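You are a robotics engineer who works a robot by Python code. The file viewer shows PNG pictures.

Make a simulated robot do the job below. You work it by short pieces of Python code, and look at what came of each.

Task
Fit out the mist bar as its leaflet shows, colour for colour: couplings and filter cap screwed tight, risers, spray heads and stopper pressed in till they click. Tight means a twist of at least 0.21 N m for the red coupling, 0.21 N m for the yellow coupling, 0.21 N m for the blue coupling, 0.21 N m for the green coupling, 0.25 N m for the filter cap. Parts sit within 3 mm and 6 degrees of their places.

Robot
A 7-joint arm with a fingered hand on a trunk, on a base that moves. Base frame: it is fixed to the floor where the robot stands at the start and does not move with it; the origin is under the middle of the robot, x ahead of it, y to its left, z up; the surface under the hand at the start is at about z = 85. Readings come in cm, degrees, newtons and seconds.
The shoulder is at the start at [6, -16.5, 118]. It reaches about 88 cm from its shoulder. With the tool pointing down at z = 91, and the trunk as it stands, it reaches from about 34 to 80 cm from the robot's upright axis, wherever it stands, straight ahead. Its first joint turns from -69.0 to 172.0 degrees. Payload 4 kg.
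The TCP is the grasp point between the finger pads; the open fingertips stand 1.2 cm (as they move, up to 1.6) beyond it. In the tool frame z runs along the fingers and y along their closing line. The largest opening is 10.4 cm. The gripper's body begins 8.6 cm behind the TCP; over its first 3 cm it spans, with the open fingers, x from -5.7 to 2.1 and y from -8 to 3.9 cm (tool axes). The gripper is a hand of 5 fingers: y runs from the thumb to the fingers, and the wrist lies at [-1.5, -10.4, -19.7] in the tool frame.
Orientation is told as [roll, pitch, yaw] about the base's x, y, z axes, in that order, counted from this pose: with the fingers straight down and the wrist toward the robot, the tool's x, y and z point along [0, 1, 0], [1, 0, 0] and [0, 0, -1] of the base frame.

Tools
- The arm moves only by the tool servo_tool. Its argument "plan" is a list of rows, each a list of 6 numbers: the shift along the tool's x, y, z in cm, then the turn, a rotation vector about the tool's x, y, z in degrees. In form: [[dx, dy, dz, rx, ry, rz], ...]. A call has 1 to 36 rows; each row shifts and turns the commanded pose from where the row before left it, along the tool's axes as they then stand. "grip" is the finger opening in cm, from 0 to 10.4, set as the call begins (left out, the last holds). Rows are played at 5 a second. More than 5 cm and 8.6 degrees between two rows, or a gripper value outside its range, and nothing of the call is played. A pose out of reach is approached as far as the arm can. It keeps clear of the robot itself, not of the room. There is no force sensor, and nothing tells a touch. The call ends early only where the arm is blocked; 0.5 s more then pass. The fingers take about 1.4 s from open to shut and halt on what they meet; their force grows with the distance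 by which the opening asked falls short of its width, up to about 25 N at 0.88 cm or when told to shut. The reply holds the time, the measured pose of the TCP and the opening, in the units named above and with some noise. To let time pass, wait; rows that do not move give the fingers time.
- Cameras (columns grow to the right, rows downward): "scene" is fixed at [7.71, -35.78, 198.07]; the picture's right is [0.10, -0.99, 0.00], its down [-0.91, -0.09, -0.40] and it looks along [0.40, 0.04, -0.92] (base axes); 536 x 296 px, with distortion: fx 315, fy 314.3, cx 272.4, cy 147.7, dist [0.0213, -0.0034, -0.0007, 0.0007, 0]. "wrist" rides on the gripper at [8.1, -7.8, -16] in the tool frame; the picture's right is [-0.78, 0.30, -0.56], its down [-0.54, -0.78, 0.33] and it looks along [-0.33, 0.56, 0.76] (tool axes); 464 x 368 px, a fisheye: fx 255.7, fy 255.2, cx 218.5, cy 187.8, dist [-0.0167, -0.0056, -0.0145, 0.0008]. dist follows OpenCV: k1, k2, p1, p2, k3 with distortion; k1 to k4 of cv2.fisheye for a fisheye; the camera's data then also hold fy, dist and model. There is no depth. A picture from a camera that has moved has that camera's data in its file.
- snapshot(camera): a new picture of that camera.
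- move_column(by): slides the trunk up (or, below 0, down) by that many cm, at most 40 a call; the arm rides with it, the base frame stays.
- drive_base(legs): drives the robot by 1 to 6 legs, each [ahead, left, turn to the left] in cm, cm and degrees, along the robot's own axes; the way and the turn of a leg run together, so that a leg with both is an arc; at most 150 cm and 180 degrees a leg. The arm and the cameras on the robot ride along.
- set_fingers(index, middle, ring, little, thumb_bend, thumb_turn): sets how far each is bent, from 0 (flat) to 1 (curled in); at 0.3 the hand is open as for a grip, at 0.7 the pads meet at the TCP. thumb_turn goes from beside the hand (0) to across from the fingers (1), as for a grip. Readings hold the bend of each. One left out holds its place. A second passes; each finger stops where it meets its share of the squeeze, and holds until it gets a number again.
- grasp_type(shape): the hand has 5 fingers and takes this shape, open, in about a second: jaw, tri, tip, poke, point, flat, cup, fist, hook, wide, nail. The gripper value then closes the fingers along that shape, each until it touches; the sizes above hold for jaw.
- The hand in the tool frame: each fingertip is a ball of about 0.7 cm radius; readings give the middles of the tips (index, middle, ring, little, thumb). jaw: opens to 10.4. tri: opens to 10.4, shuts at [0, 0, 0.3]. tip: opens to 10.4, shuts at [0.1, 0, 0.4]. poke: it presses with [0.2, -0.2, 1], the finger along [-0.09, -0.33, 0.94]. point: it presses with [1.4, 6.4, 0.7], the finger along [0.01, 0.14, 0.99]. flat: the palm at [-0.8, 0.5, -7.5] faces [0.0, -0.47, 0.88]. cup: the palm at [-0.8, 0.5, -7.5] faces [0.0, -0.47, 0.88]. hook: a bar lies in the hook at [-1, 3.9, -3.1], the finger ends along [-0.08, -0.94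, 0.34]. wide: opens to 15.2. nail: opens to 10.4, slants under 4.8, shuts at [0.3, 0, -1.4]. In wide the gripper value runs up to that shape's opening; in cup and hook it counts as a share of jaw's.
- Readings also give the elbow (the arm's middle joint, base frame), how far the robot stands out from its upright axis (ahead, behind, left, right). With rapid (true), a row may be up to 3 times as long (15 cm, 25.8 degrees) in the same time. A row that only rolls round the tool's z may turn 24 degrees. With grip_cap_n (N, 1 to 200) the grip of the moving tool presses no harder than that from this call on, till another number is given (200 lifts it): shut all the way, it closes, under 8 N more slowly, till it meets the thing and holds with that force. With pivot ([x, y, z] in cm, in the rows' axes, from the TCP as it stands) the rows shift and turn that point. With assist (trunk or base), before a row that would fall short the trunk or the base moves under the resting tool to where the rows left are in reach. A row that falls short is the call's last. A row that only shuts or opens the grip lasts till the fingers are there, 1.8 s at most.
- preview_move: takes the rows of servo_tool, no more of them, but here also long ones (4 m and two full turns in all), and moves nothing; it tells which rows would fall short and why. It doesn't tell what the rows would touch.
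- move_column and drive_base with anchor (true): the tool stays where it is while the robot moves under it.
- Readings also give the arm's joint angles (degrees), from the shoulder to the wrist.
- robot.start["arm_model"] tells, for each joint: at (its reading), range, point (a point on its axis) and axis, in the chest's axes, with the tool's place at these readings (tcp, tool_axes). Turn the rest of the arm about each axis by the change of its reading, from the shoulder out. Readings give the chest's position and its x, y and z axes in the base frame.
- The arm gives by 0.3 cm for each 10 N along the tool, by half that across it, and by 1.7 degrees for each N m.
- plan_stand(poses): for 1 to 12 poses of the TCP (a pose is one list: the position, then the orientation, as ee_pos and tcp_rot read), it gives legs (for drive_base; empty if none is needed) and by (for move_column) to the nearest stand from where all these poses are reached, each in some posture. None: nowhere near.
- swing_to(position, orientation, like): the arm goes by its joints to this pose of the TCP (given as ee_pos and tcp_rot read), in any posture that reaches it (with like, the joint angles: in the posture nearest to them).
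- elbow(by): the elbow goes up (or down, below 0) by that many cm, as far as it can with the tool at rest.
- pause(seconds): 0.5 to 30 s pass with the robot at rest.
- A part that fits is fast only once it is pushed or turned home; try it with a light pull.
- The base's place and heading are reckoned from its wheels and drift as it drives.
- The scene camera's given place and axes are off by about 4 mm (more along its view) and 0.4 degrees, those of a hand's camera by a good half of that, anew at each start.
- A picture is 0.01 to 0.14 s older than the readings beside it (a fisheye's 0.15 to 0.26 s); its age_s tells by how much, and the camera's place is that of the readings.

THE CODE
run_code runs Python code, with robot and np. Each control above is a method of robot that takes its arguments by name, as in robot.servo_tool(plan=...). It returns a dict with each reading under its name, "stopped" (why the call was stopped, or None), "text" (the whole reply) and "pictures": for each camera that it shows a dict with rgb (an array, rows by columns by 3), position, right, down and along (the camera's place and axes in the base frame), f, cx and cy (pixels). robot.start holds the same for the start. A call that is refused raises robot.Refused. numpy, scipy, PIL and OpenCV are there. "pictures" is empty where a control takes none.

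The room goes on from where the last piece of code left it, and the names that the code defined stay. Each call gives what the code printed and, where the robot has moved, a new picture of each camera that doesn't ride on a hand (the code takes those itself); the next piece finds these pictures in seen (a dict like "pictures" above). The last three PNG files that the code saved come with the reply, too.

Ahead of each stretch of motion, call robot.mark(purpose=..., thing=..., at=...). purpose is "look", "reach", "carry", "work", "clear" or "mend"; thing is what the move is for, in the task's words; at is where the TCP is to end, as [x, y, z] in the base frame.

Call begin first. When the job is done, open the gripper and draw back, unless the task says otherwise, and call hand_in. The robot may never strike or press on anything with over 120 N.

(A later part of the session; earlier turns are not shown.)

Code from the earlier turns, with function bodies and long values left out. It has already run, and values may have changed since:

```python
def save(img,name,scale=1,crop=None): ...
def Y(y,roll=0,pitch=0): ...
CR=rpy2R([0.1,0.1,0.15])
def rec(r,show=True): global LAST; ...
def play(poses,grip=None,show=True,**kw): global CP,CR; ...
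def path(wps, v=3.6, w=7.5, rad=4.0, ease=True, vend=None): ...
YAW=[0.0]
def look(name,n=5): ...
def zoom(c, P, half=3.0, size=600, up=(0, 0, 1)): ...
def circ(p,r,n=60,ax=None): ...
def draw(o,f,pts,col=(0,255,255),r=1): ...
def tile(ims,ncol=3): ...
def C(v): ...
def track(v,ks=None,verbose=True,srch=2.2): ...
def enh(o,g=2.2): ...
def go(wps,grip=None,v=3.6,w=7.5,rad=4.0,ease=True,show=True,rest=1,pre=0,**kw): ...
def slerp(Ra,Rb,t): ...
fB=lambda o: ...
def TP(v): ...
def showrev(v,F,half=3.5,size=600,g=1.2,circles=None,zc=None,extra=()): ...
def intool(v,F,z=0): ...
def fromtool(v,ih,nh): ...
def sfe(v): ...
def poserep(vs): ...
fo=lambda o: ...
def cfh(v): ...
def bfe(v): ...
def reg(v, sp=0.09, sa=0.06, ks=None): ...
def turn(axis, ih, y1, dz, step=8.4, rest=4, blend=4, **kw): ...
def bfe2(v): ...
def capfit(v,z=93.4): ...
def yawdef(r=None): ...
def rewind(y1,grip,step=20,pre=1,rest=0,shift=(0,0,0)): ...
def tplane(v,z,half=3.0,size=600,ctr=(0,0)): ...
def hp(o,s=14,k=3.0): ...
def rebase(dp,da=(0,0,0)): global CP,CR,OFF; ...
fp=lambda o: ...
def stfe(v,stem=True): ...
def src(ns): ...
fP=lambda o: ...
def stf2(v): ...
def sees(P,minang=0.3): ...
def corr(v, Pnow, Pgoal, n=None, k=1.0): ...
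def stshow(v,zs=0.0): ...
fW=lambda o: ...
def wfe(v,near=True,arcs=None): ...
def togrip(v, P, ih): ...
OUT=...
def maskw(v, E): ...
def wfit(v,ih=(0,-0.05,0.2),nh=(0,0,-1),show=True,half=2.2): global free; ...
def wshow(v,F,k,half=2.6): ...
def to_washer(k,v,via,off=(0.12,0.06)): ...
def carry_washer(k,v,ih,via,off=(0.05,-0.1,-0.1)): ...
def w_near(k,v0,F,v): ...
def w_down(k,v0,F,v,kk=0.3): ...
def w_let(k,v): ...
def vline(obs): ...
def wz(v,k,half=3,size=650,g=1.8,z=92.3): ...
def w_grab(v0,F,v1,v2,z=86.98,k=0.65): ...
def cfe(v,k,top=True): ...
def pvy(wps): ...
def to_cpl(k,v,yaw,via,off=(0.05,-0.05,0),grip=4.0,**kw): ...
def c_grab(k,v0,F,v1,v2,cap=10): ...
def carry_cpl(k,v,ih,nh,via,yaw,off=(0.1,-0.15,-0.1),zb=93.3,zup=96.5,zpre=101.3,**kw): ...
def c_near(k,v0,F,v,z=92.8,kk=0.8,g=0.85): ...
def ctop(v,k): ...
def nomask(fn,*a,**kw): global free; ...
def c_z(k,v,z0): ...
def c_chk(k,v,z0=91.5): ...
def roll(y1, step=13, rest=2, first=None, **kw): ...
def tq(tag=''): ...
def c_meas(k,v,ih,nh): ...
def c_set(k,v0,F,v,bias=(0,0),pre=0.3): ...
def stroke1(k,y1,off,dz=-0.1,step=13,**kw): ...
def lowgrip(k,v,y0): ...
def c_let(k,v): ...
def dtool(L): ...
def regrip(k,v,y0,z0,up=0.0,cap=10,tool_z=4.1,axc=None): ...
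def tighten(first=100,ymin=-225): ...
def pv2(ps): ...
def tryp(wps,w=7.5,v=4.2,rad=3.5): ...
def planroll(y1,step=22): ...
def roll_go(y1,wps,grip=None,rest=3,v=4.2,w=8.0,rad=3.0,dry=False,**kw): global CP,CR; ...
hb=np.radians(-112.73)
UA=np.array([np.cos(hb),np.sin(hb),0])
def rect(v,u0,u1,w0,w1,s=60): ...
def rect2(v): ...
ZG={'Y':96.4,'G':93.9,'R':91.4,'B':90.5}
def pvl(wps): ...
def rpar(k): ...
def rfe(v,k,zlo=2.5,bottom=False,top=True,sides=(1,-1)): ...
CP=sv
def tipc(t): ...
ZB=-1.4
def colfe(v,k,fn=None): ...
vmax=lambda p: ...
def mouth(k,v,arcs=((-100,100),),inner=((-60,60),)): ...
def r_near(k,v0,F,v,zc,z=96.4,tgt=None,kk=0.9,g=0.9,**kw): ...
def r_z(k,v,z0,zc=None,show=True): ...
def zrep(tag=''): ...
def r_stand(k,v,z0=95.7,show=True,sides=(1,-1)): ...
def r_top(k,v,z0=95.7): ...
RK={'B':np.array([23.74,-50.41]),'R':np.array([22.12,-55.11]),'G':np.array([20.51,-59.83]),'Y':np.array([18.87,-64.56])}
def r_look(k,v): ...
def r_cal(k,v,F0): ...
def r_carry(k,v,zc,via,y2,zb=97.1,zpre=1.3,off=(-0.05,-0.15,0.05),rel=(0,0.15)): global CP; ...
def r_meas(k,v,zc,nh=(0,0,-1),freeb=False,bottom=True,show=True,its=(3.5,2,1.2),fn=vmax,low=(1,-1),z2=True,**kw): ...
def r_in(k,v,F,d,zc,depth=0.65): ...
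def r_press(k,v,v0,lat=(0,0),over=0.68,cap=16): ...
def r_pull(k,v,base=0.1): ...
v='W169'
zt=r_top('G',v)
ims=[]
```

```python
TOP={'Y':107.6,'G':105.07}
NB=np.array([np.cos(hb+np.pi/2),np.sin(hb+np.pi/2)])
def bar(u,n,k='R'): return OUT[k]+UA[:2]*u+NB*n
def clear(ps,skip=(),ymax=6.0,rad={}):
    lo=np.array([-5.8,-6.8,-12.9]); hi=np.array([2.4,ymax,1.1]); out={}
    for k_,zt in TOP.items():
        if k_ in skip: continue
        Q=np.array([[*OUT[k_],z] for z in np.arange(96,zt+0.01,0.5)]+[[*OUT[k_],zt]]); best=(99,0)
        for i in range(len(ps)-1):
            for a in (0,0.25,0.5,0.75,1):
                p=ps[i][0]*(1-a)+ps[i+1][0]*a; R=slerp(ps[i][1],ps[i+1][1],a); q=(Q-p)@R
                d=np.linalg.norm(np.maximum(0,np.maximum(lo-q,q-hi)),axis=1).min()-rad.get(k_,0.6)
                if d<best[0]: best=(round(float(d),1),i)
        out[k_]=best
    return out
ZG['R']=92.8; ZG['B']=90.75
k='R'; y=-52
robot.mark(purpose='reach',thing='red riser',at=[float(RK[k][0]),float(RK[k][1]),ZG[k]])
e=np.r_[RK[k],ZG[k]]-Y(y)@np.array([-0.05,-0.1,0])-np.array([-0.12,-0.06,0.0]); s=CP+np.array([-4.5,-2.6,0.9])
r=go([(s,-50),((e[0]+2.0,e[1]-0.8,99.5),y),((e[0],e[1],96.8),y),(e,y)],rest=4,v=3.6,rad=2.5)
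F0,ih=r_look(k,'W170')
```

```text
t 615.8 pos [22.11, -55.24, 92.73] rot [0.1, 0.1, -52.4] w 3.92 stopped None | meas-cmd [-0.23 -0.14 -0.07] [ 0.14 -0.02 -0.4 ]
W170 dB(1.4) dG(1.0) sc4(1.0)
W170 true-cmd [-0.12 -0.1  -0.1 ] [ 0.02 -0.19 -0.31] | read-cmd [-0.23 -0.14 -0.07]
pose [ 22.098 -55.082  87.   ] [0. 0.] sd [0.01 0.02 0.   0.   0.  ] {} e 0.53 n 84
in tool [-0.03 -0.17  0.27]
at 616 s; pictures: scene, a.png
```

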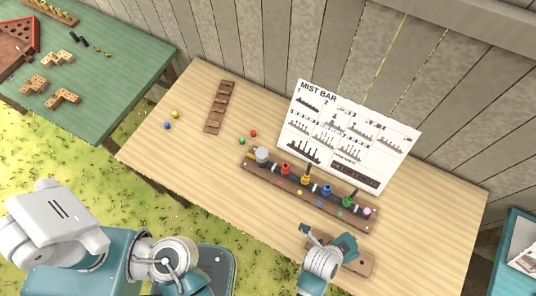

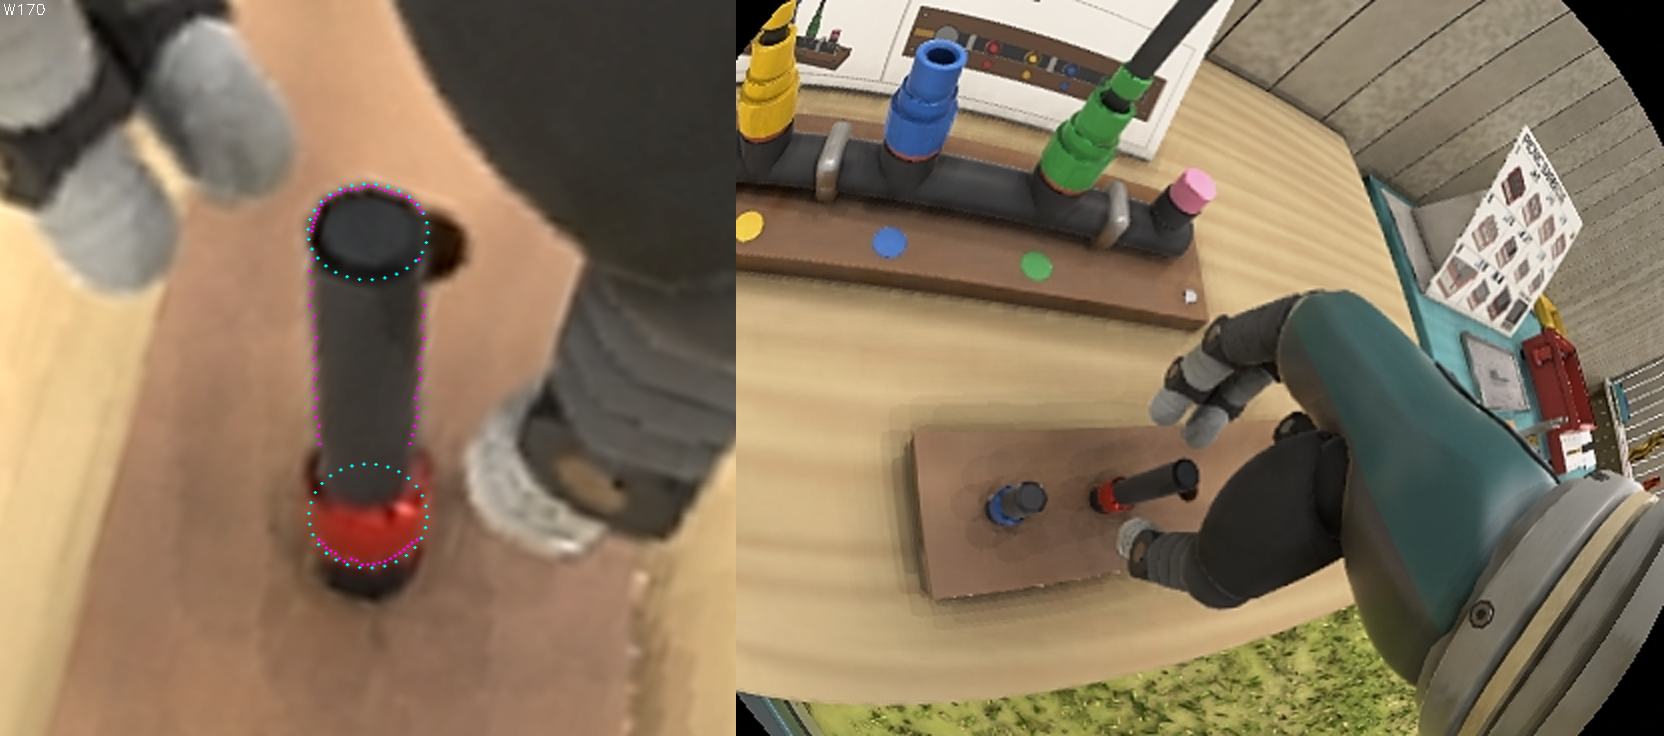

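```python
cal=r_cal(k,'W170',F0); ZC=ZG[k]-0.37-87+(ih[2]-0.37)+0.0
r=play([(CP.copy(),CR)]*7,grip=0,grip_cap_n=6); print(r['fingertips'],tipc(r['fingertips']),ZC)
def r_plan(k,zc,via,y2,zb=97.1,zpre=0.9,off=(0.0,-0.1,0.03),rel=(0,0.1),up=5.5):
    global CP
    g=tipc(LAST['fingertips'])[0]; zt=zb+1.4+zc+0.37
    s=CP+CR@np.r_[rel,0]; e=np.r_[OUT[k],zt]-Y(y2)@np.r_[g[:2],0]-np.array(off); y1=YAW[0]
    ps0=[(CP+(s-CP)*a+[0,0,dz],CR.copy()) for a,dz in ((0.6,0.35),(1,1.1),(1,2.1))]
    sv=CP.copy(); CP=ps0[-1][0].copy(); d=np.array(via[-1][0][:2])-e[:2]; d/=np.linalg.norm(d)
    wp=[((s[0],s[1],sv[2]+up),y1)]+[((p[0],p[1],zt+p[2]),y) for p,y in via]+[((e[0]+d[0]*1.0,e[1]+d[1]*1.0,zt+zpre),y2),(e,y2)]
    try: ps1,yy=path(wp,3.4,7.5,3.0,True)
    finally: CP=sv
    ps=ps0+ps1+[ps1[-1]]*4; t=pv2(ps); print(len(ps),t,clear(ps)); return ps,yy,t.startswith('every')
ps,yy,ok=r_plan('R',ZC,[((25.5,-52.5,-1.5),-50),((*bar(6.5,-10),1.0),-30),((*bar(0,-7),1.0),-20)],-18)
print(np.round([p for p,_ in ps],1))
```

```text
vmax [1.2  2.46] e 0.29
chroma [1.36 2.45] e 0.18
t 618.9 pos [22.11, -55.23, 92.74] rot [0.1, 0.1, -52.4] w 0.49 stopped None | meas-cmd [-0.23 -0.13 -0.06] [ 0.14 -0.02 -0.4 ]
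[[0.81, 0.46, 0.32], [-0.91, 1.01, 0.42], [-2.53, -0.48, -6.34], [-3.58, -0.56, -6.89], [-0.08, -1.16, 0.3]] (array([-0.28309396,  0.00605162,  0.34666667]), np.float64(1.1836061569324459)) 5.3274977095187275
20 every row is in reach {'Y': (1.0, 12), 'G': (6.6, 5)}
[[ 22.4 -55.1  93.1]
 [ 22.4 -55.2  93.9]
 [ 22.4 -55.2  94.9]
 [ 22.4 -55.2  96.8]
 [ 23.5 -54.3  99.8]
 [ 25.3 -52.5 102. ]
 [ 27.2 -50.1 103.1]
 [ 29.1 -47.3 103.6]
 [ 31.  -44.6 104.1]
 [ 32.9 -41.9 104.6]
 [ 34.9 -39.2 105. ]
 [ 37.2 -36.8 105.2]
 [ 39.9 -34.8 105.2]
 [ 43.2 -34.9 105.1]
 [ 45.9 -35.8 104.9]
 [ 46.9 -36.2 104.2]
 [ 46.9 -36.2 104.2]
 [ 46.9 -36.2 104.2]
 [ 46.9 -36.2 104.2]
 [ 46.9 -36.2 104.2]]
at 619 s; pictures: scene
```

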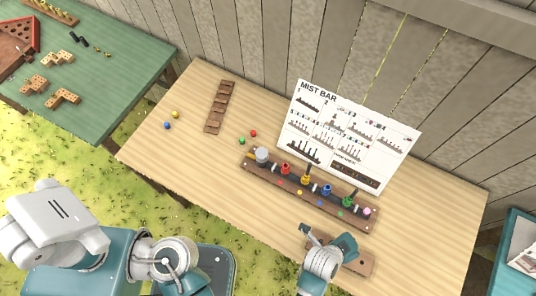

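```python
ps,yy,ok=r_plan('R',ZC,[((25.5,-52.5,-1.5),-50),((*bar(6.0,-10.5),1.0),-30),((*bar(-1.2,-7),1.0),-20)],-19)
assert ok
robot.mark(purpose='carry',thing='red riser',at=[float(OUT['R'][0]),float(OUT['R'][1]),101.3])
def r_go(ps,yy,v):
    r=play(ps); YAW[0]=yy; print([r['fingertips'][i] for i in (0,1,4)],r['joint angles'])
    c=look(v,5); track(v,srch=3); reg(v); poserep([v])
r_go(ps,yy,'W171')
F=r_meas('R','W171',ZC,bottom=False,low=(),its=(5,2.5,1.2),z2=False)
```

```text
21 every row is in reach {'Y': (1.5, 12), 'G': (6.6, 5)}
t 624.0 pos [46.92, -36.48, 104.23] rot [0.0, 0.0, -19.1] w 0.48 stopped None | meas-cmd [-0.03 -0.28  0.06] [ 0.   0.  -0.1]
[[0.84, 0.49, 0.43], [-0.89, 0.87, 0.38], [-0.01, -1.04, 0.24]] [85.2, 102.4, -73.6, 125.7, -108.3, 72.0, -134.6]
W171 sc1(0.3) sc2(0.3) hG(0.7) hR(0.7) dR(0.4) dY(0.6) dB(0.4) dG(0.5) sc4(0.7)
W171 true-cmd [ 0.06 -0.31  0.03] [-0.09 -0.05 -0.03] | read-cmd [-0.03 -0.28  0.06]
pose [ 46.734 -36.631  98.509] [0.1 3.2] sd [0.06 0.05 0.   0.53 0.66] {} e 0.22 n 14
W171 tips centre [-0.12  0.07] r 1.10 nh [ 0.015  0.055 -0.998] bottom-outlet [-2.000e-01 -6.000e-02  9.711e+01]
at 624 s; pictures: scene, a.png
```

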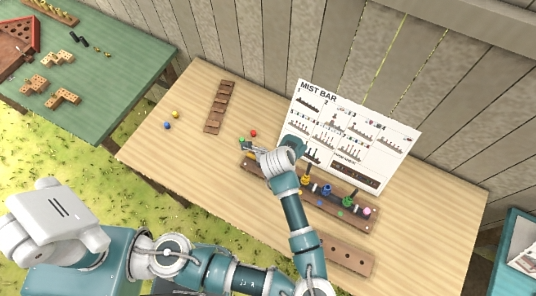

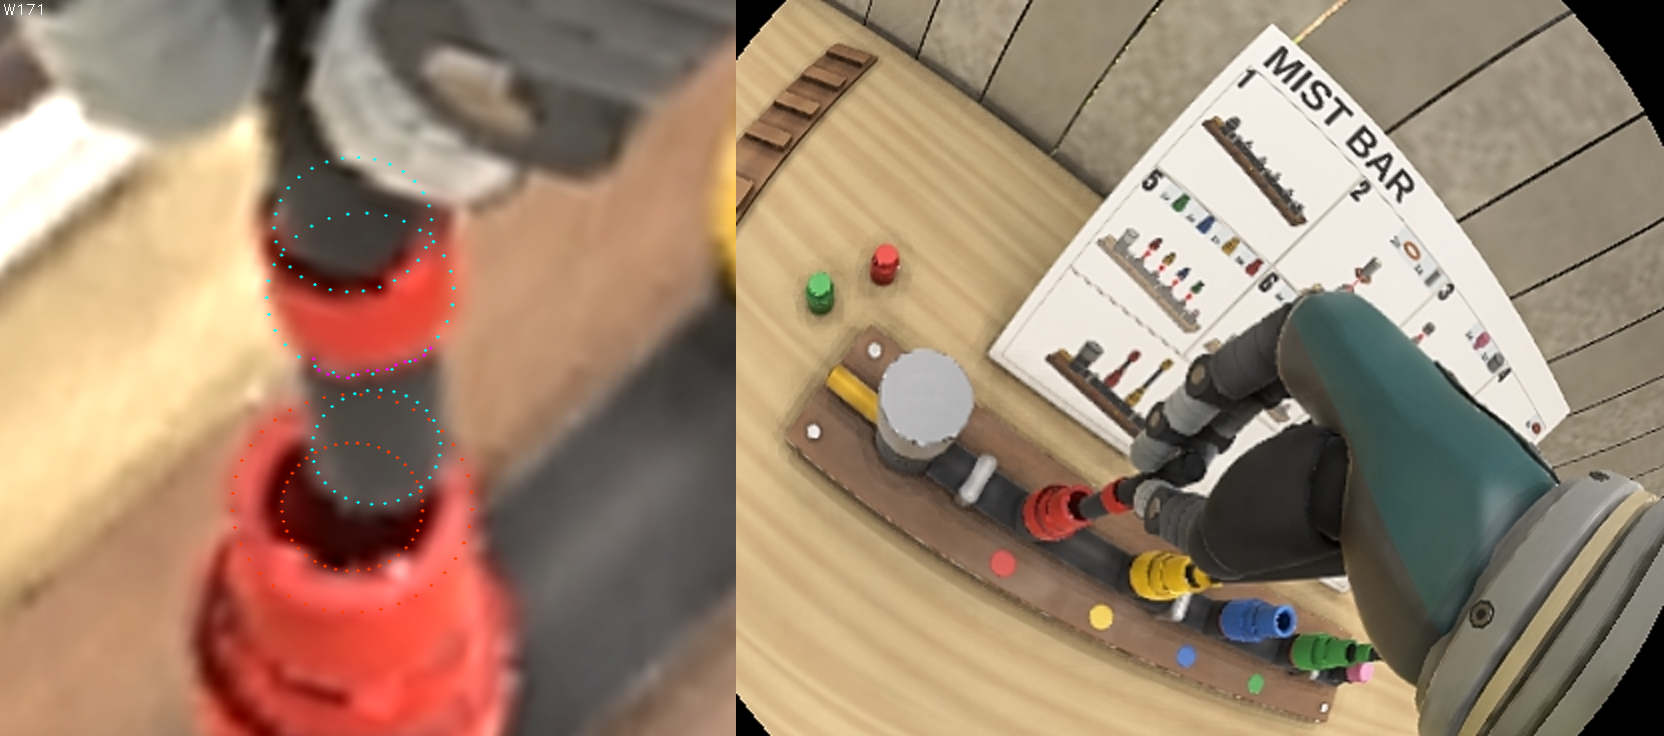

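```python
F=r_meas('R','W171',ZC,F['nh'],its=(2,1.2),show=False); m=mouth('R','W171')
F2=r_near('R','W171',F,'W172',ZC,kk=0.8,g=0.85,its=(2.5,1.5,1.2)); m=mouth('R','W172'); r_meas('R','W172',ZC,F2['nh'],bottom=False,low=(),show=False);
```

```text
pose [ 46.702 -36.564  98.512] [0.8 3.5] sd [0.02 0.01 0.   0.15 0.18] {} e 0.36 n 66
W171 tips centre [-0.12  0.07] r 1.10 nh [ 0.005  0.064 -0.998] bottom-outlet [-2.400e-01  2.000e-02  9.711e+01]
coupling seen at [ 0.02 -0.01] e 0.27
t 625.3 pos [46.66, -36.3, 103.66] rot [0.3, -3.0, -19.1] w 0.48 stopped None | meas-cmd [-0.14 -0.17  0.2 ] [-0.02 -0.11 -0.09]
[[0.84, 0.49, 0.43], [-0.89, 0.87, 0.38], [-0.01, -1.04, 0.24]]
W172 sc1(0.5) sc2(0.4) hG(0.3) hR(0.2) dR(0.5) dY(0.8) dB(0.7) dG(0.7) sc4(0.8)
W172 true-cmd [-0.09 -0.21  0.11] [ 0.05 -0.04  0.01] | read-cmd [-0.14 -0.17  0.2 ]
pose [ 46.673 -36.444  97.88 ] [0.4 0.9] sd [0.01 0.02 0.   0.2  0.14] {} e 0.46 n 65
W172 tips centre [-0.12  0.07] r 1.10 nh [ 0.004  0.068 -0.998] bottom-outlet [-0.21  0.13 96.48]
coupling seen at [-0.01 -0.03] e 0.37
pose [ 46.823 -36.404  97.88 ] [ 0.9 -0.7] sd [0.03 0.03 0.   0.34 0.37] {} e 0.28 n 38
W172 tips centre [-0.12  0.07] r 1.10 nh [-0.012  0.043 -0.999] bottom-outlet [-2.000e-02  1.800e-01  9.648e+01]
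at 625 s; pictures: scene, a.png
```

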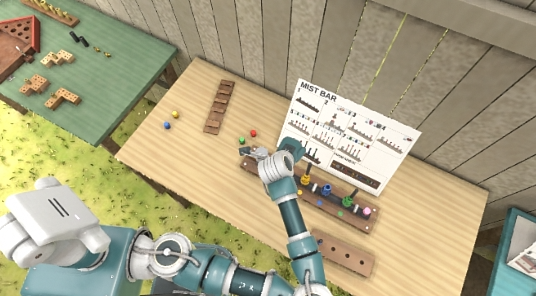

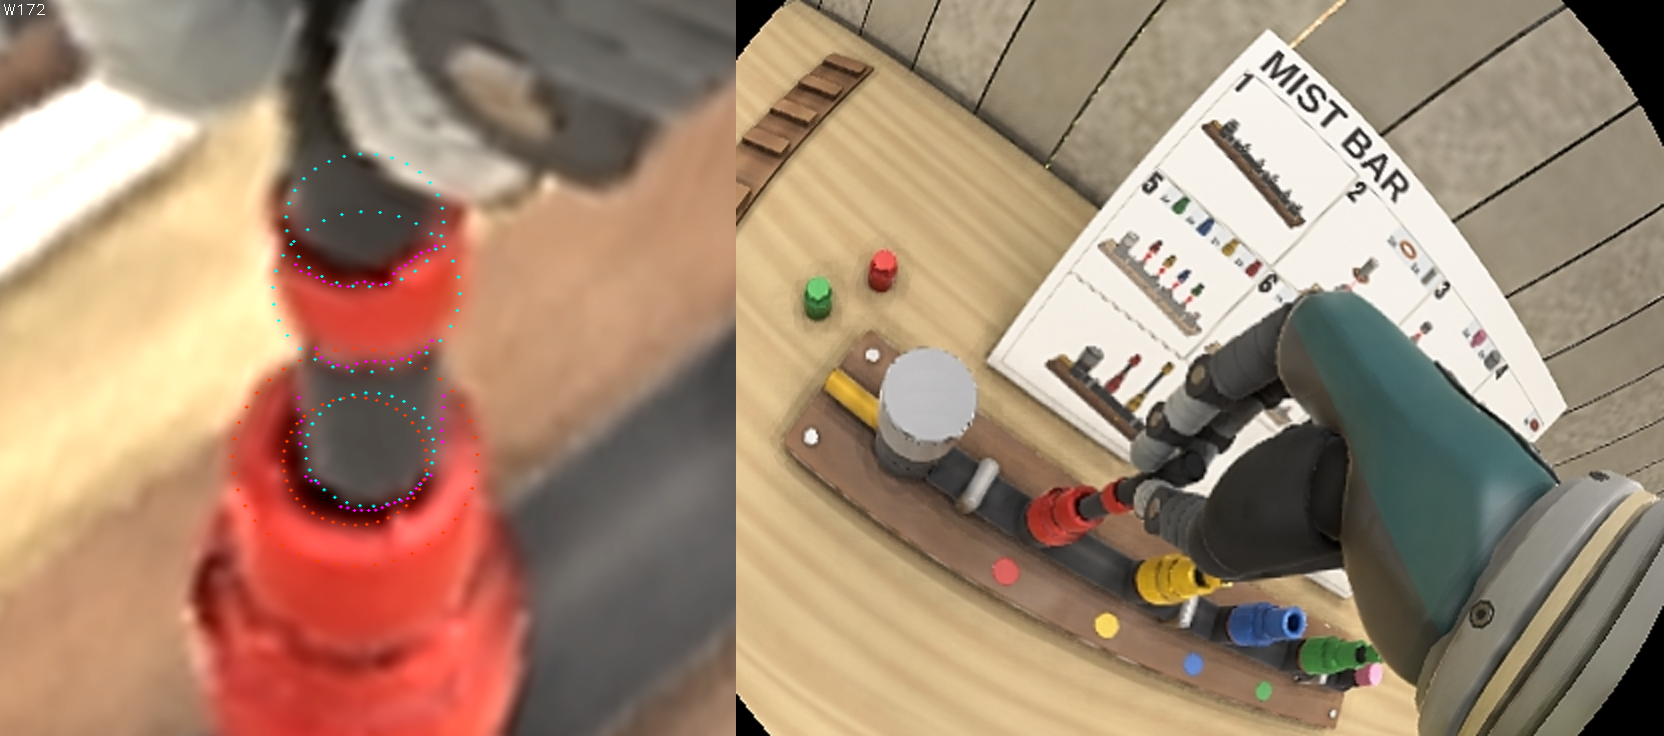

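```python
zrep('before'); F3=r_in('R','W173',F2,(0.14,-0.09),ZC)
```

```text
before cmd z 103.46 read 103.66 (0.20) cam (0.16) xy [-0.14 -0.17] w 0.48 [[0.84, 0.49, 0.43], [-0.89, 0.87, 0.38], [-0.01, -1.04, 0.24]]
in cmd z 102.28 read 102.28 (-0.00) cam (0.13) xy [-0.18 -0.18] w 0.49 [[0.84, 0.49, 0.43], [-0.85, 0.93, 0.35], [-0.01, -1.04, 0.24]]
W173 sc1(0.7) sc2(0.4) hG(0.2) hR(0.5) dR(0.4) dY(0.6) dB(0.5) dG(0.7) sc4(0.4)
W173 true-cmd [-0.02 -0.25  0.07] [ 0.02 -0.02  0.04] | read-cmd [-0.18 -0.18 -0.  ]
pose [ 46.981 -36.613  96.654] [ 0.1 -0.1] sd [0.04 0.03 0.   0.27 0.44] {} e 0.45 n 43
W173 tips centre [-0.14  0.07] r 1.11 nh [ 0.002  0.05  -0.999] bottom-outlet [ 1.200e-01 -4.000e-02  9.525e+01]
at 627 s; pictures: scene, a.png
```

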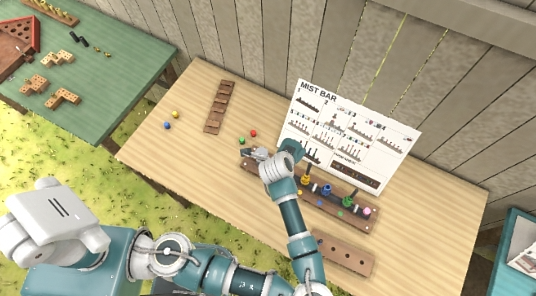

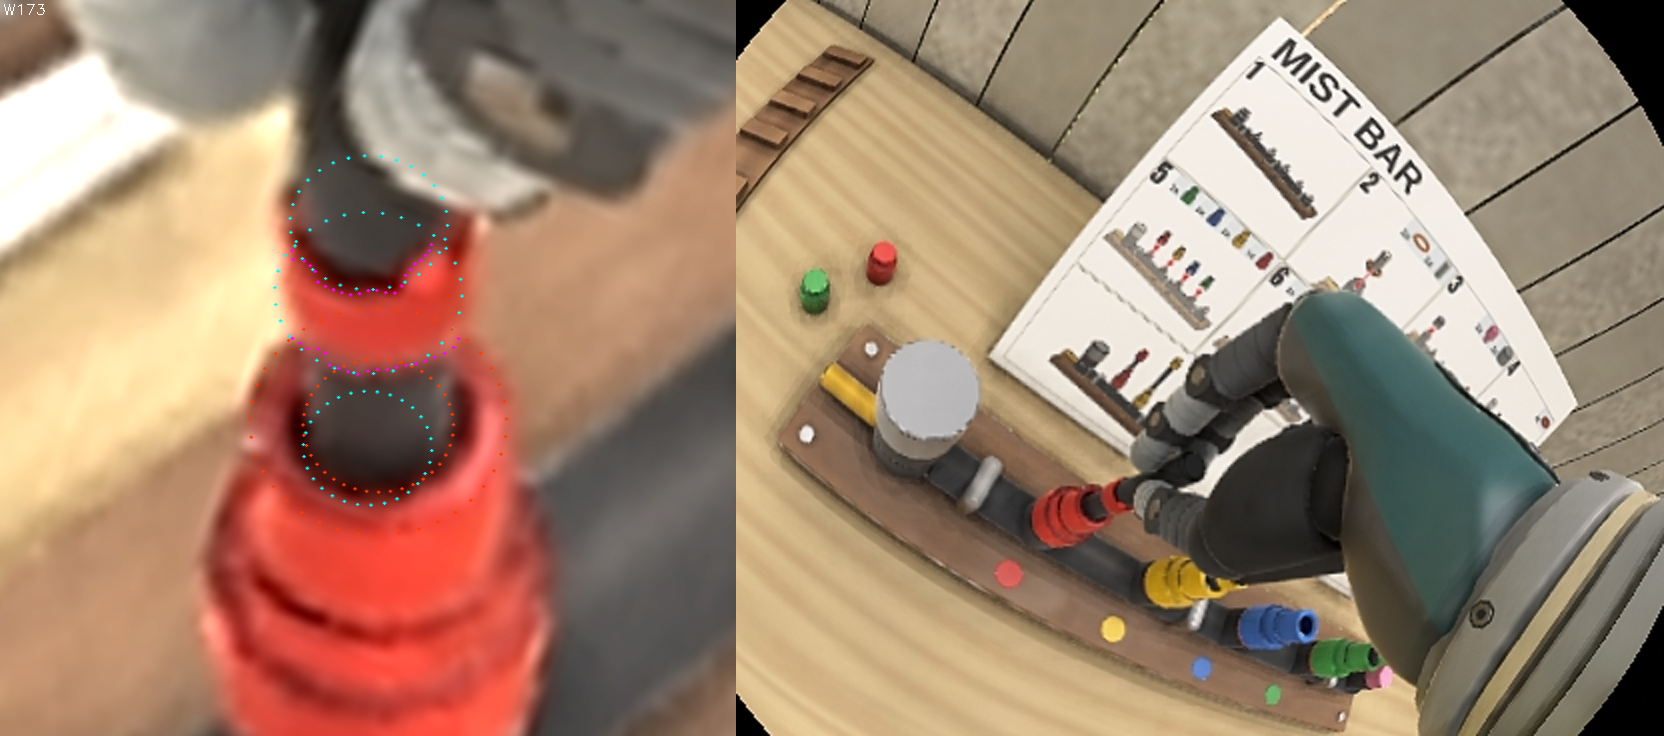

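```python
F4=r_press('R','W174','W173',over=0.62)
load=LAST['ee_pos'][2]-CP[2]
if load>0.45 and F4['pose'][2]+1.78-95.95<1.65:
    F5=r_pull('R','W175')
    def cmp(k,vs,zt):
        ims=[]
        for v_ in vs:
            o,f,_=zoom(C(v_),np.r_[OUT[k],zt],1.8,480); o=enh(o,2.4); draw(o,f,circ(np.r_[OUT[k],zt],0.585,30)); ims.append(o)
        for v_ in vs:
            o,f,_=zoom(C(v_),np.r_[OUT[k],96.8],1.8,480); o=enh(o,1.3); draw(o,f,circ(np.r_[OUT[k],96.8],0.73,30)); ims.append(o)
        save(tile(ims,len(vs)),'b.png')
    cmp('R',['W174','W175'],102.57)
```

```text
W173 collar centre over mouth 2.65 foot z 95.42 grip height on rod 5.16 e 0.64
press by 1.79
pressed cmd z 100.49 read 101.17 (0.68) cam (0.60) xy [-0.11 -0.26] w 0.42 [[0.76, 0.29, 0.29], [-0.82, 0.87, 0.26], [0.09, -1.06, 0.19]]
W174 sc1(0.4) sc2(0.6) hG(0.5) hR(0.4) dR(0.4) dY(0.2) dB(0.2) dG(0.3) sc4(0.5)
W174 true-cmd [-0.06 -0.23  0.61] [-0.22 -0.4  -0.05] | read-cmd [-0.11 -0.26  0.68]
W174 collar centre over mouth 1.37 foot z 94.14 grip height on rod 5.19 e 0.60
unloaded cmd z 101.12 read 101.25 (0.13) cam (0.13) xy [-0.14 -0.26] w 0.48 [[0.87, 0.42, 0.18], [-0.75, 0.9, 0.28], [0.09, -1.06, 0.19]]
pull cmd z 101.67 read 101.67 (0.00) cam (-0.12) xy [-0.08 -0.16] w 0.42 [[0.93, 0.65, 0.27], [-0.84, 0.91, 0.35], [0.06, -1.15, 0.22]]
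tips (array([-0.06643837,  0.02136188,  0.28      ]), np.float64(1.1781660791714366))
W175 sc1(0.5) sc2(0.9) hR(1.0) dR(0.3) dY(0.4) dB(0.4) dG(0.3) sc4(0.6)
W175 true-cmd [ 0.02 -0.25 -0.11] [ 0.   -0.03 -0.02] | read-cmd [-0.08 -0.16  0.  ]
W175 collar centre over mouth 1.46 foot z 94.23 grip height on rod 5.56 e 0.57
at 632 s; pictures: scene, a.png, b.png
```

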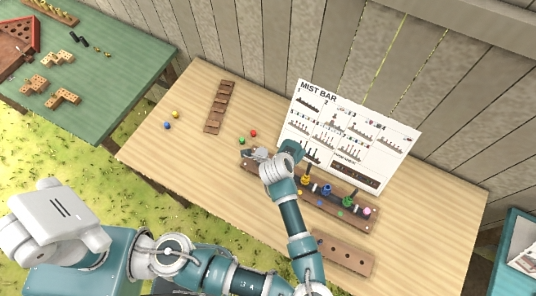

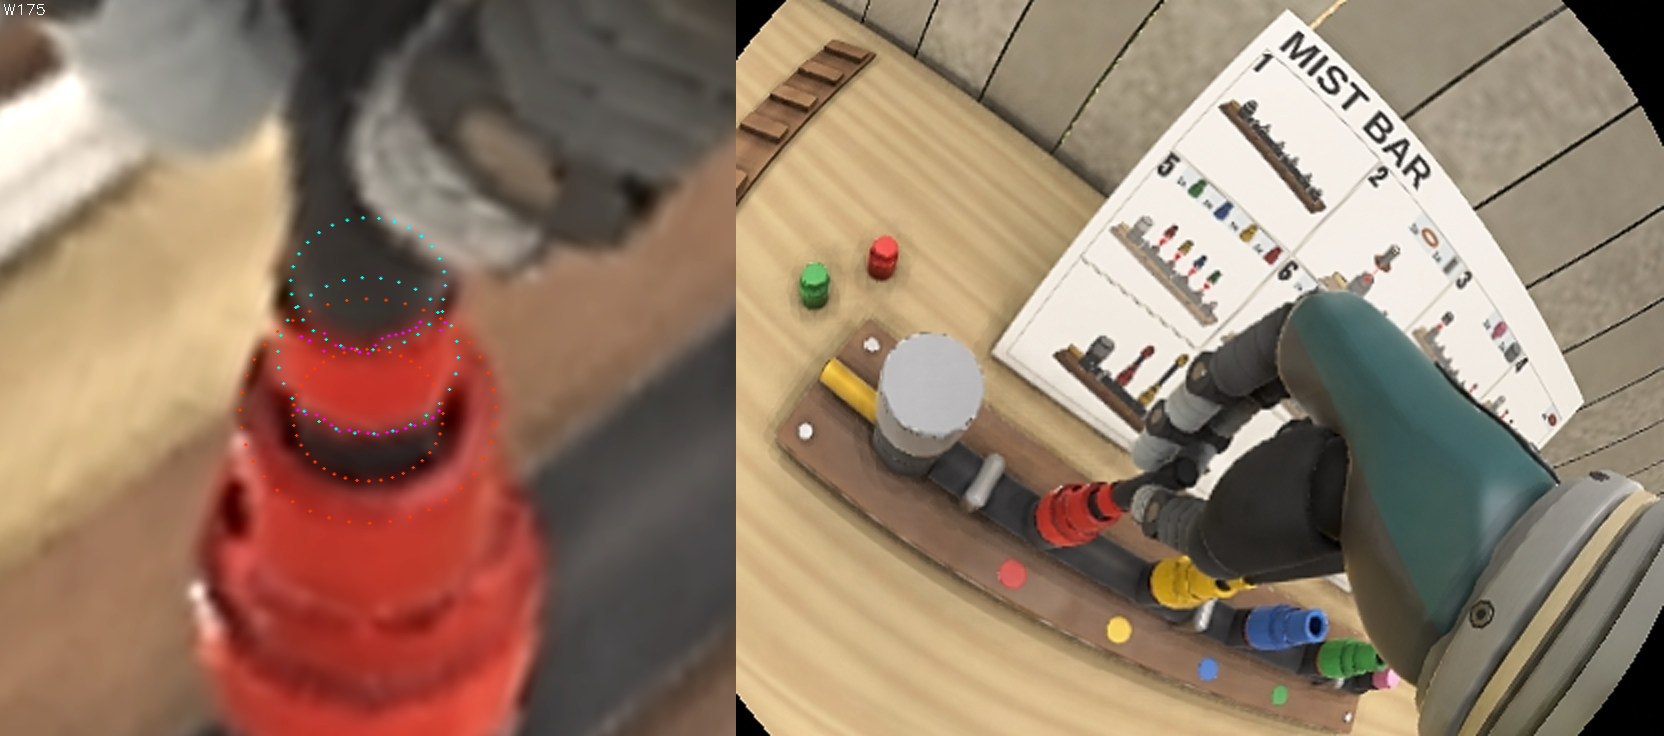

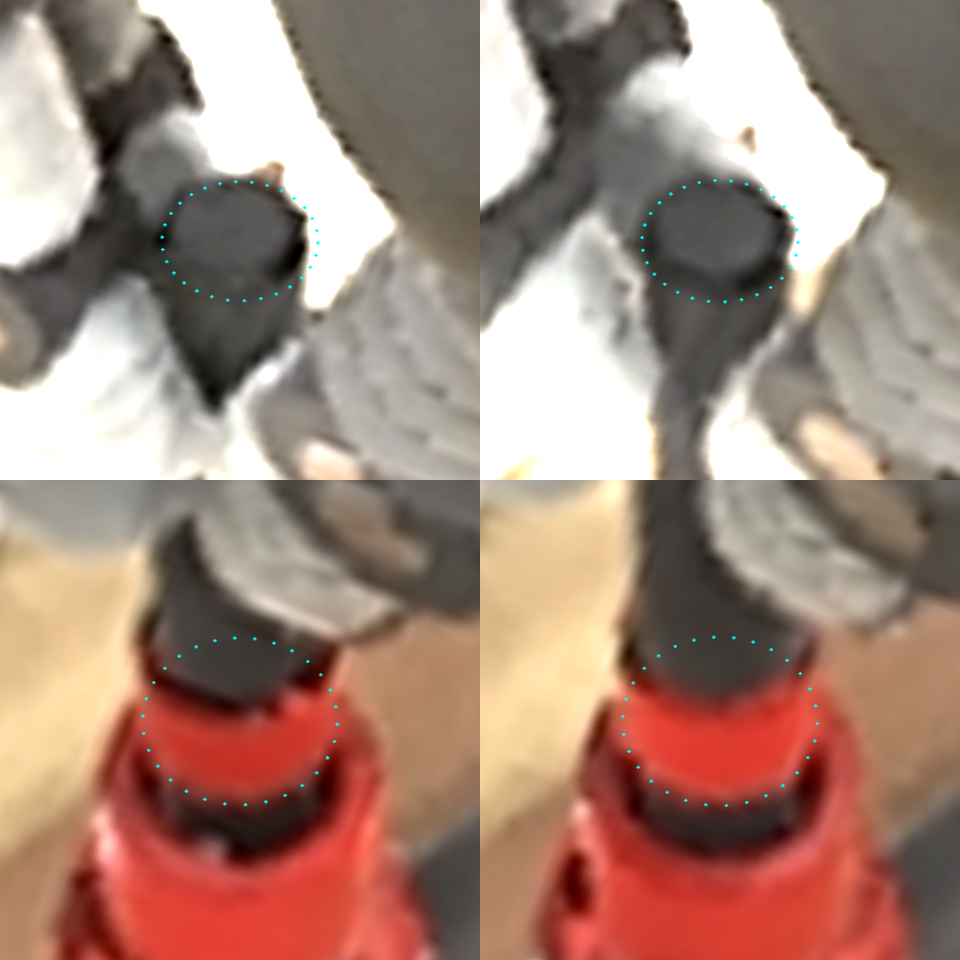

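```python
robot.mark(purpose='clear',thing='red riser',at=[41.5,-34,104.8])
r=play([(CP.copy(),CR)]*4,grip=3.6,show=False); zrep('open')
v='W176'; c=look(v,4); track(v,srch=3); reg(v); poserep([v]); TOP['R']=r_top('R',v)
k='B'; y=-38
e=np.r_[RK[k],ZG[k]]-Y(y)@np.array([-0.05,-0.1,0])-np.array([-0.12,-0.1,-0.05])
wps=[((*CP[:2],105.3),-19),((*bar(-1.2,-7.5),105.3),-20),((*bar(6.0,-11.5),103),-27),((e[0]+1.0,e[1]+1.2,96.5),y),((e[0],e[1],94.0),y),(e,y)]
ps,yy=path(wps,3.8,7.5,2.5,True); print(len(ps),pv2(ps),clear(ps,skip='R')); print(np.round([p for p,_ in ps[:6]],1))
```

```text
open cmd z 101.67 read 101.74 (0.07) cam (0.03) xy [-0.22 -0.21] w 3.46 [[0.94, 2.43, 0.43], [-0.88, 2.53, 0.42], [-0.06, -2.66, 0.25]]
W176 sc1(0.9) sc2(1.4) hG(0.6) hR(1.1) dR(1.2) dY(1.3) dB(1.2) dG(1.0)
W176 true-cmd [-0.01 -0.29  0.01] [0.05 0.06 0.02] | read-cmd [-0.22 -0.21  0.07]
W176 top z 102.63 -> collar over mouth 1.43 e 0.22
12 every row is in reach {'Y': (1.9, 0), 'G': (8.8, 6)}
[[ 46.9 -36.2 103.7]
 [ 44.4 -34.8 105.3]
 [ 41.  -33.3 105.2]
 [ 37.8 -34.6 104.4]
 [ 35.  -36.9 103.4]
 [ 32.6 -39.4 102. ]]
at 634 s; pictures: scene
```

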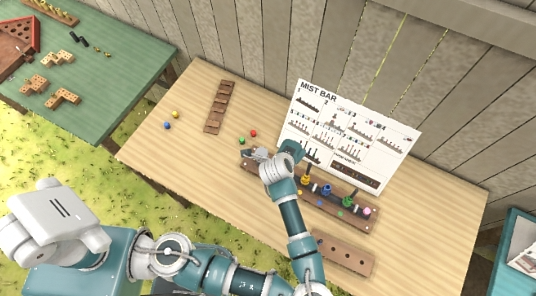

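```python
robot.mark(purpose='reach',thing='blue riser',at=[float(RK[k][0]),float(RK[k][1]),ZG[k]])
ps=[(CP+[0,0,1.1],CR.copy()),(CP+[-0.1,0.05,2.9],CR.copy())]+ps[1:]+[ps[-1]]*4
t=pv2(ps); assert t.startswith('every'),t
r=play(ps); YAW[0]=yy
F0,ih=r_look(k,'W177')
```

```text
t 638.3 pos [23.83, -50.42, 90.83] rot [0.0, -0.3, -38.3] w 3.46 stopped None | meas-cmd [-0.14 -0.09  0.03] [-0.19 -0.24 -0.3 ]
W177 dR(1.0) dY(0.9) dB(0.8) dG(0.5)
W177 true-cmd [-0.05 -0.1   0.01] [-0.18 -0.2  -0.29] | read-cmd [-0.14 -0.09  0.03]
pose [ 23.722 -50.358  87.   ] [0. 0.] sd [0.01 0.01 0.   0.   0.  ] {} e 0.32 n 66
in tool [-0.06 -0.21  0.42]
at 638 s; pictures: scene, a.png
```

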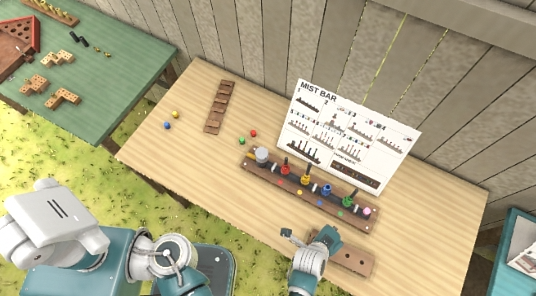

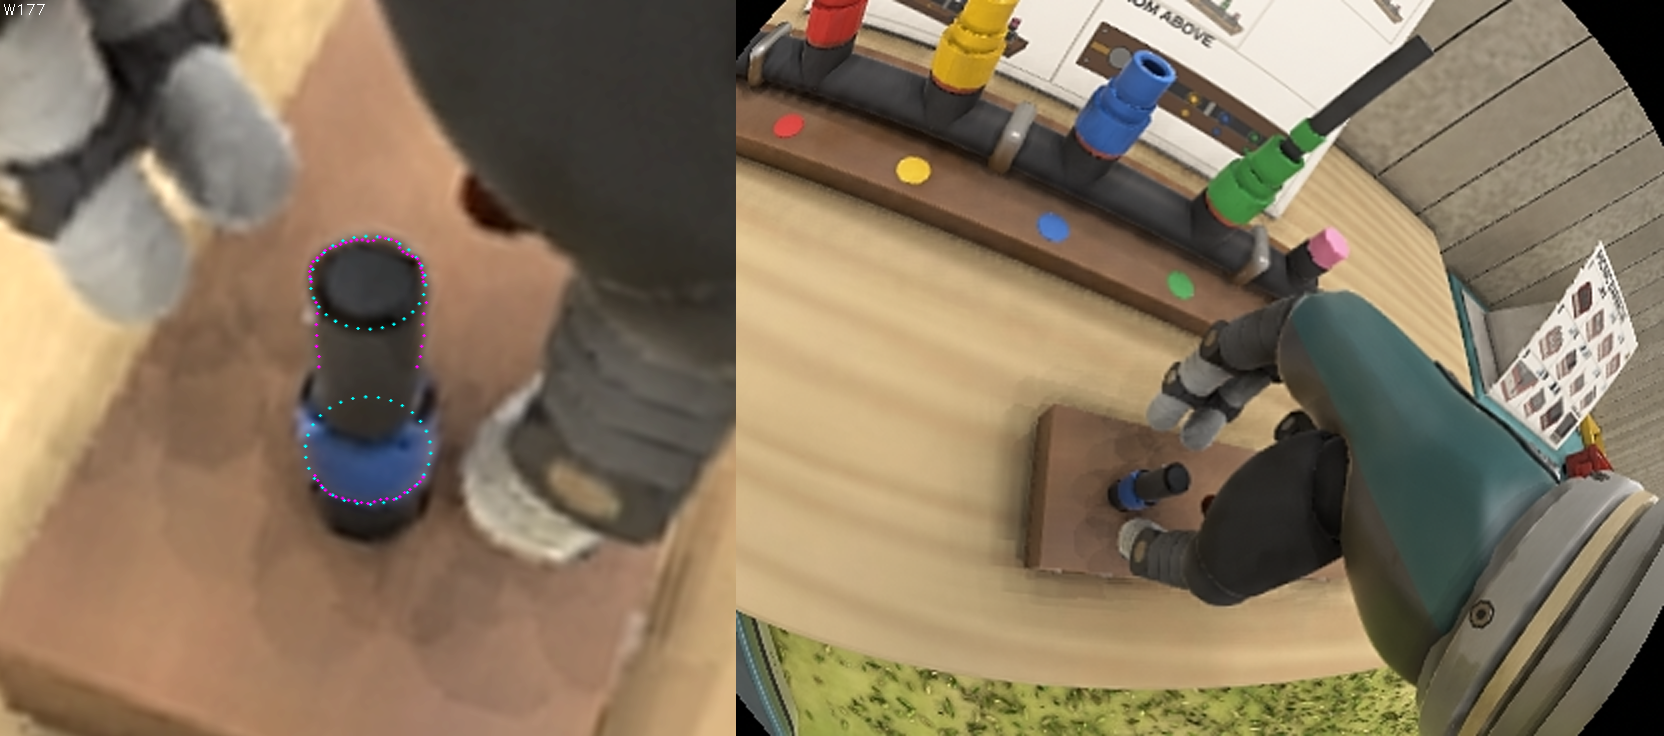

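```python
cal=r_cal(k,'W177',F0); ZC=ZG[k]-0.37-87+(ih[2]-0.37)
r=play([(CP+CR@np.array([0,-0.08,0]),CR)]*7,grip=0,grip_cap_n=6); print(r['fingertips'],tipc(r['fingertips']),ZC)
ps,yy,ok=r_plan('B',ZC,[((*bar(0.5,-12,'B'),-1.0),-29),((*bar(-0.8,-6,'B'),1.0),-22)],-21,off=(0.0,-0.2,0.05),rel=(0,0.0))
cl=clear(ps); g,rr=tipc(r['fingertips'])
if ok and min(c_[0] for c_ in cl.values())>1.1 and 1.0<rr<1.3:
    robot.mark(purpose='carry',thing='blue riser',at=[float(OUT['B'][0]),float(OUT['B'][1]),99.4])
    r_go(ps,yy,'W178')
    F=r_meas('B','W178',ZC,bottom=False,low=(),its=(5,2.5,1.2),z2=False)
```

```text
vmax [1.2  2.26] e 0.35
chroma [1.25 2.36] e 0.16
t 641.1 pos [23.83, -50.43, 90.83] rot [0.0, -0.3, -38.3] w 0.12 stopped None | meas-cmd [-0.08 -0.15  0.03] [-0.19 -0.24 -0.3 ]
[[0.95, 0.32, 0.32], [-0.95, 0.96, 0.37], [-2.45, -0.63, -6.57], [-3.71, -0.45, -7.02], [0.03, -1.02, 0.31]] (array([-0.17880311,  0.10917826,  0.33333333]), np.float64(1.1483215038366488)) 3.434163314760775
16 every row is in reach {'Y': (4.3, 8), 'G': (2.0, 14), 'R': (12.3, 9)}
t 645.2 pos [40.57, -51.12, 102.24] rot [0.2, -0.1, -21.5] w 0.00 stopped None | meas-cmd [-0.06 -0.21 -0.01] [ 0.15 -0.17 -0.5 ]
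[[0.83, 0.36, 0.37], [-0.95, 0.96, 0.37], [0.03, -1.02, 0.31]] [65.9, 119.2, -69.5, 110.0, -90.8, 49.6, -161.4]
W178 dR(1.0) dY(1.2) dB(1.2) dG(0.9) sc3(0.5) sc4(0.4)
W178 true-cmd [ 0.07 -0.22 -0.02] [ 0.1  -0.16 -0.37] | read-cmd [-0.06 -0.21 -0.01]
pose [ 40.561 -51.396  98.436] [-0.4  2.5] sd [0.09 0.04 0.   0.59 1.58] {} e 0.03 n 11
W178 tips centre [-0.22  0.09] r 1.13 nh [ 0.024  0.04  -0.999] bottom-outlet [-1.700e-01 -8.000e-02  9.704e+01]
at 645 s; pictures: scene, a.png
```

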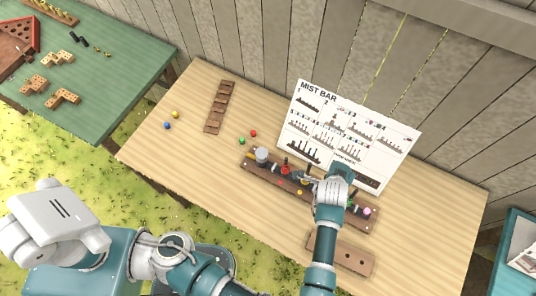

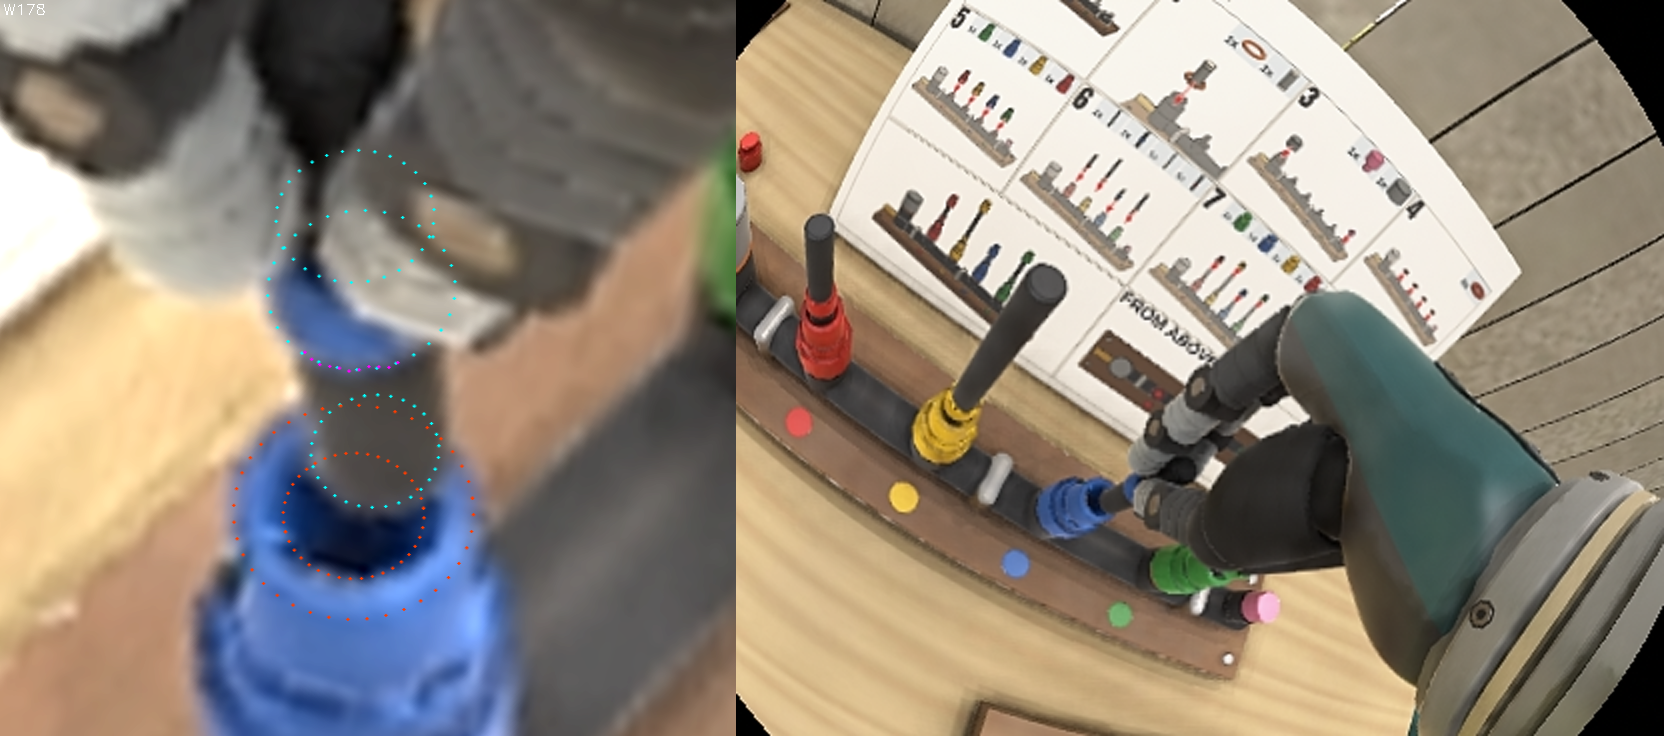

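```python
F=r_meas('B','W178',ZC,F['nh'],its=(2,1.2),show=False,z2=False); m=mouth('B','W178')
F2=r_near('B','W178',F,'W179',ZC,kk=0.7,g=0.9,its=(2.5,1.5,1.2),z2=False); m=mouth('B','W179'); r_meas('B','W179',ZC,F2['nh'],bottom=False,low=(),show=False,z2=False); print(LAST['joint angles'])
```

```text
pose [ 40.501 -51.347  98.439] [0.5 3.5] sd [0.01 0.01 0.   0.19 0.23] {} e 0.17 n 38
W178 tips centre [-0.22  0.09] r 1.13 nh [ 0.017  0.062 -0.998] bottom-outlet [-2.500e-01 -2.000e-02  9.704e+01]
coupling seen at [-0.   -0.04] e 0.69
t 646.5 pos [40.57, -51.1, 101.61] rot [0.6, -2.5, -21.4] w 0.00 stopped None | meas-cmd [-0.07 -0.23 -0.01] [-0.01 -0.11 -0.39]
[[0.83, 0.36, 0.37], [-0.95, 0.96, 0.37], [0.03, -1.02, 0.31]]
W179 dR(0.5) dY(0.7) dB(0.8) dG(1.0) sc3(0.5) sc4(0.7)
W179 true-cmd [ 0.07 -0.16  0.05] [ 0.03 -0.22 -0.36] | read-cmd [-0.07 -0.23 -0.01]
pose [ 40.659 -51.285  97.869] [-0.2  1.2] sd [0.01 0.01 0.   0.21 0.22] {} e 0.19 n 42
W179 tips centre [-0.22  0.09] r 1.13 nh [ 0.023  0.063 -0.998] bottom-outlet [-4.000e-02  3.000e-02  9.647e+01]
coupling seen at [-0.02  0.02] e 0.60
pose [ 40.694 -51.325  97.869] [-0.9  0.6] sd [0.11 0.03 0.   0.58 1.81] {} e 0.05 n 10
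W179 tips centre [-0.22  0.09] r 1.13 nh [ 0.03   0.05  -0.998] bottom-outlet [ 1.000e-02 -3.000e-02  9.647e+01]
[66.6, 120.4, -72.1, 111.4, -92.0, 45.2, -160.6]
at 647 s; pictures: scene, a.png
```

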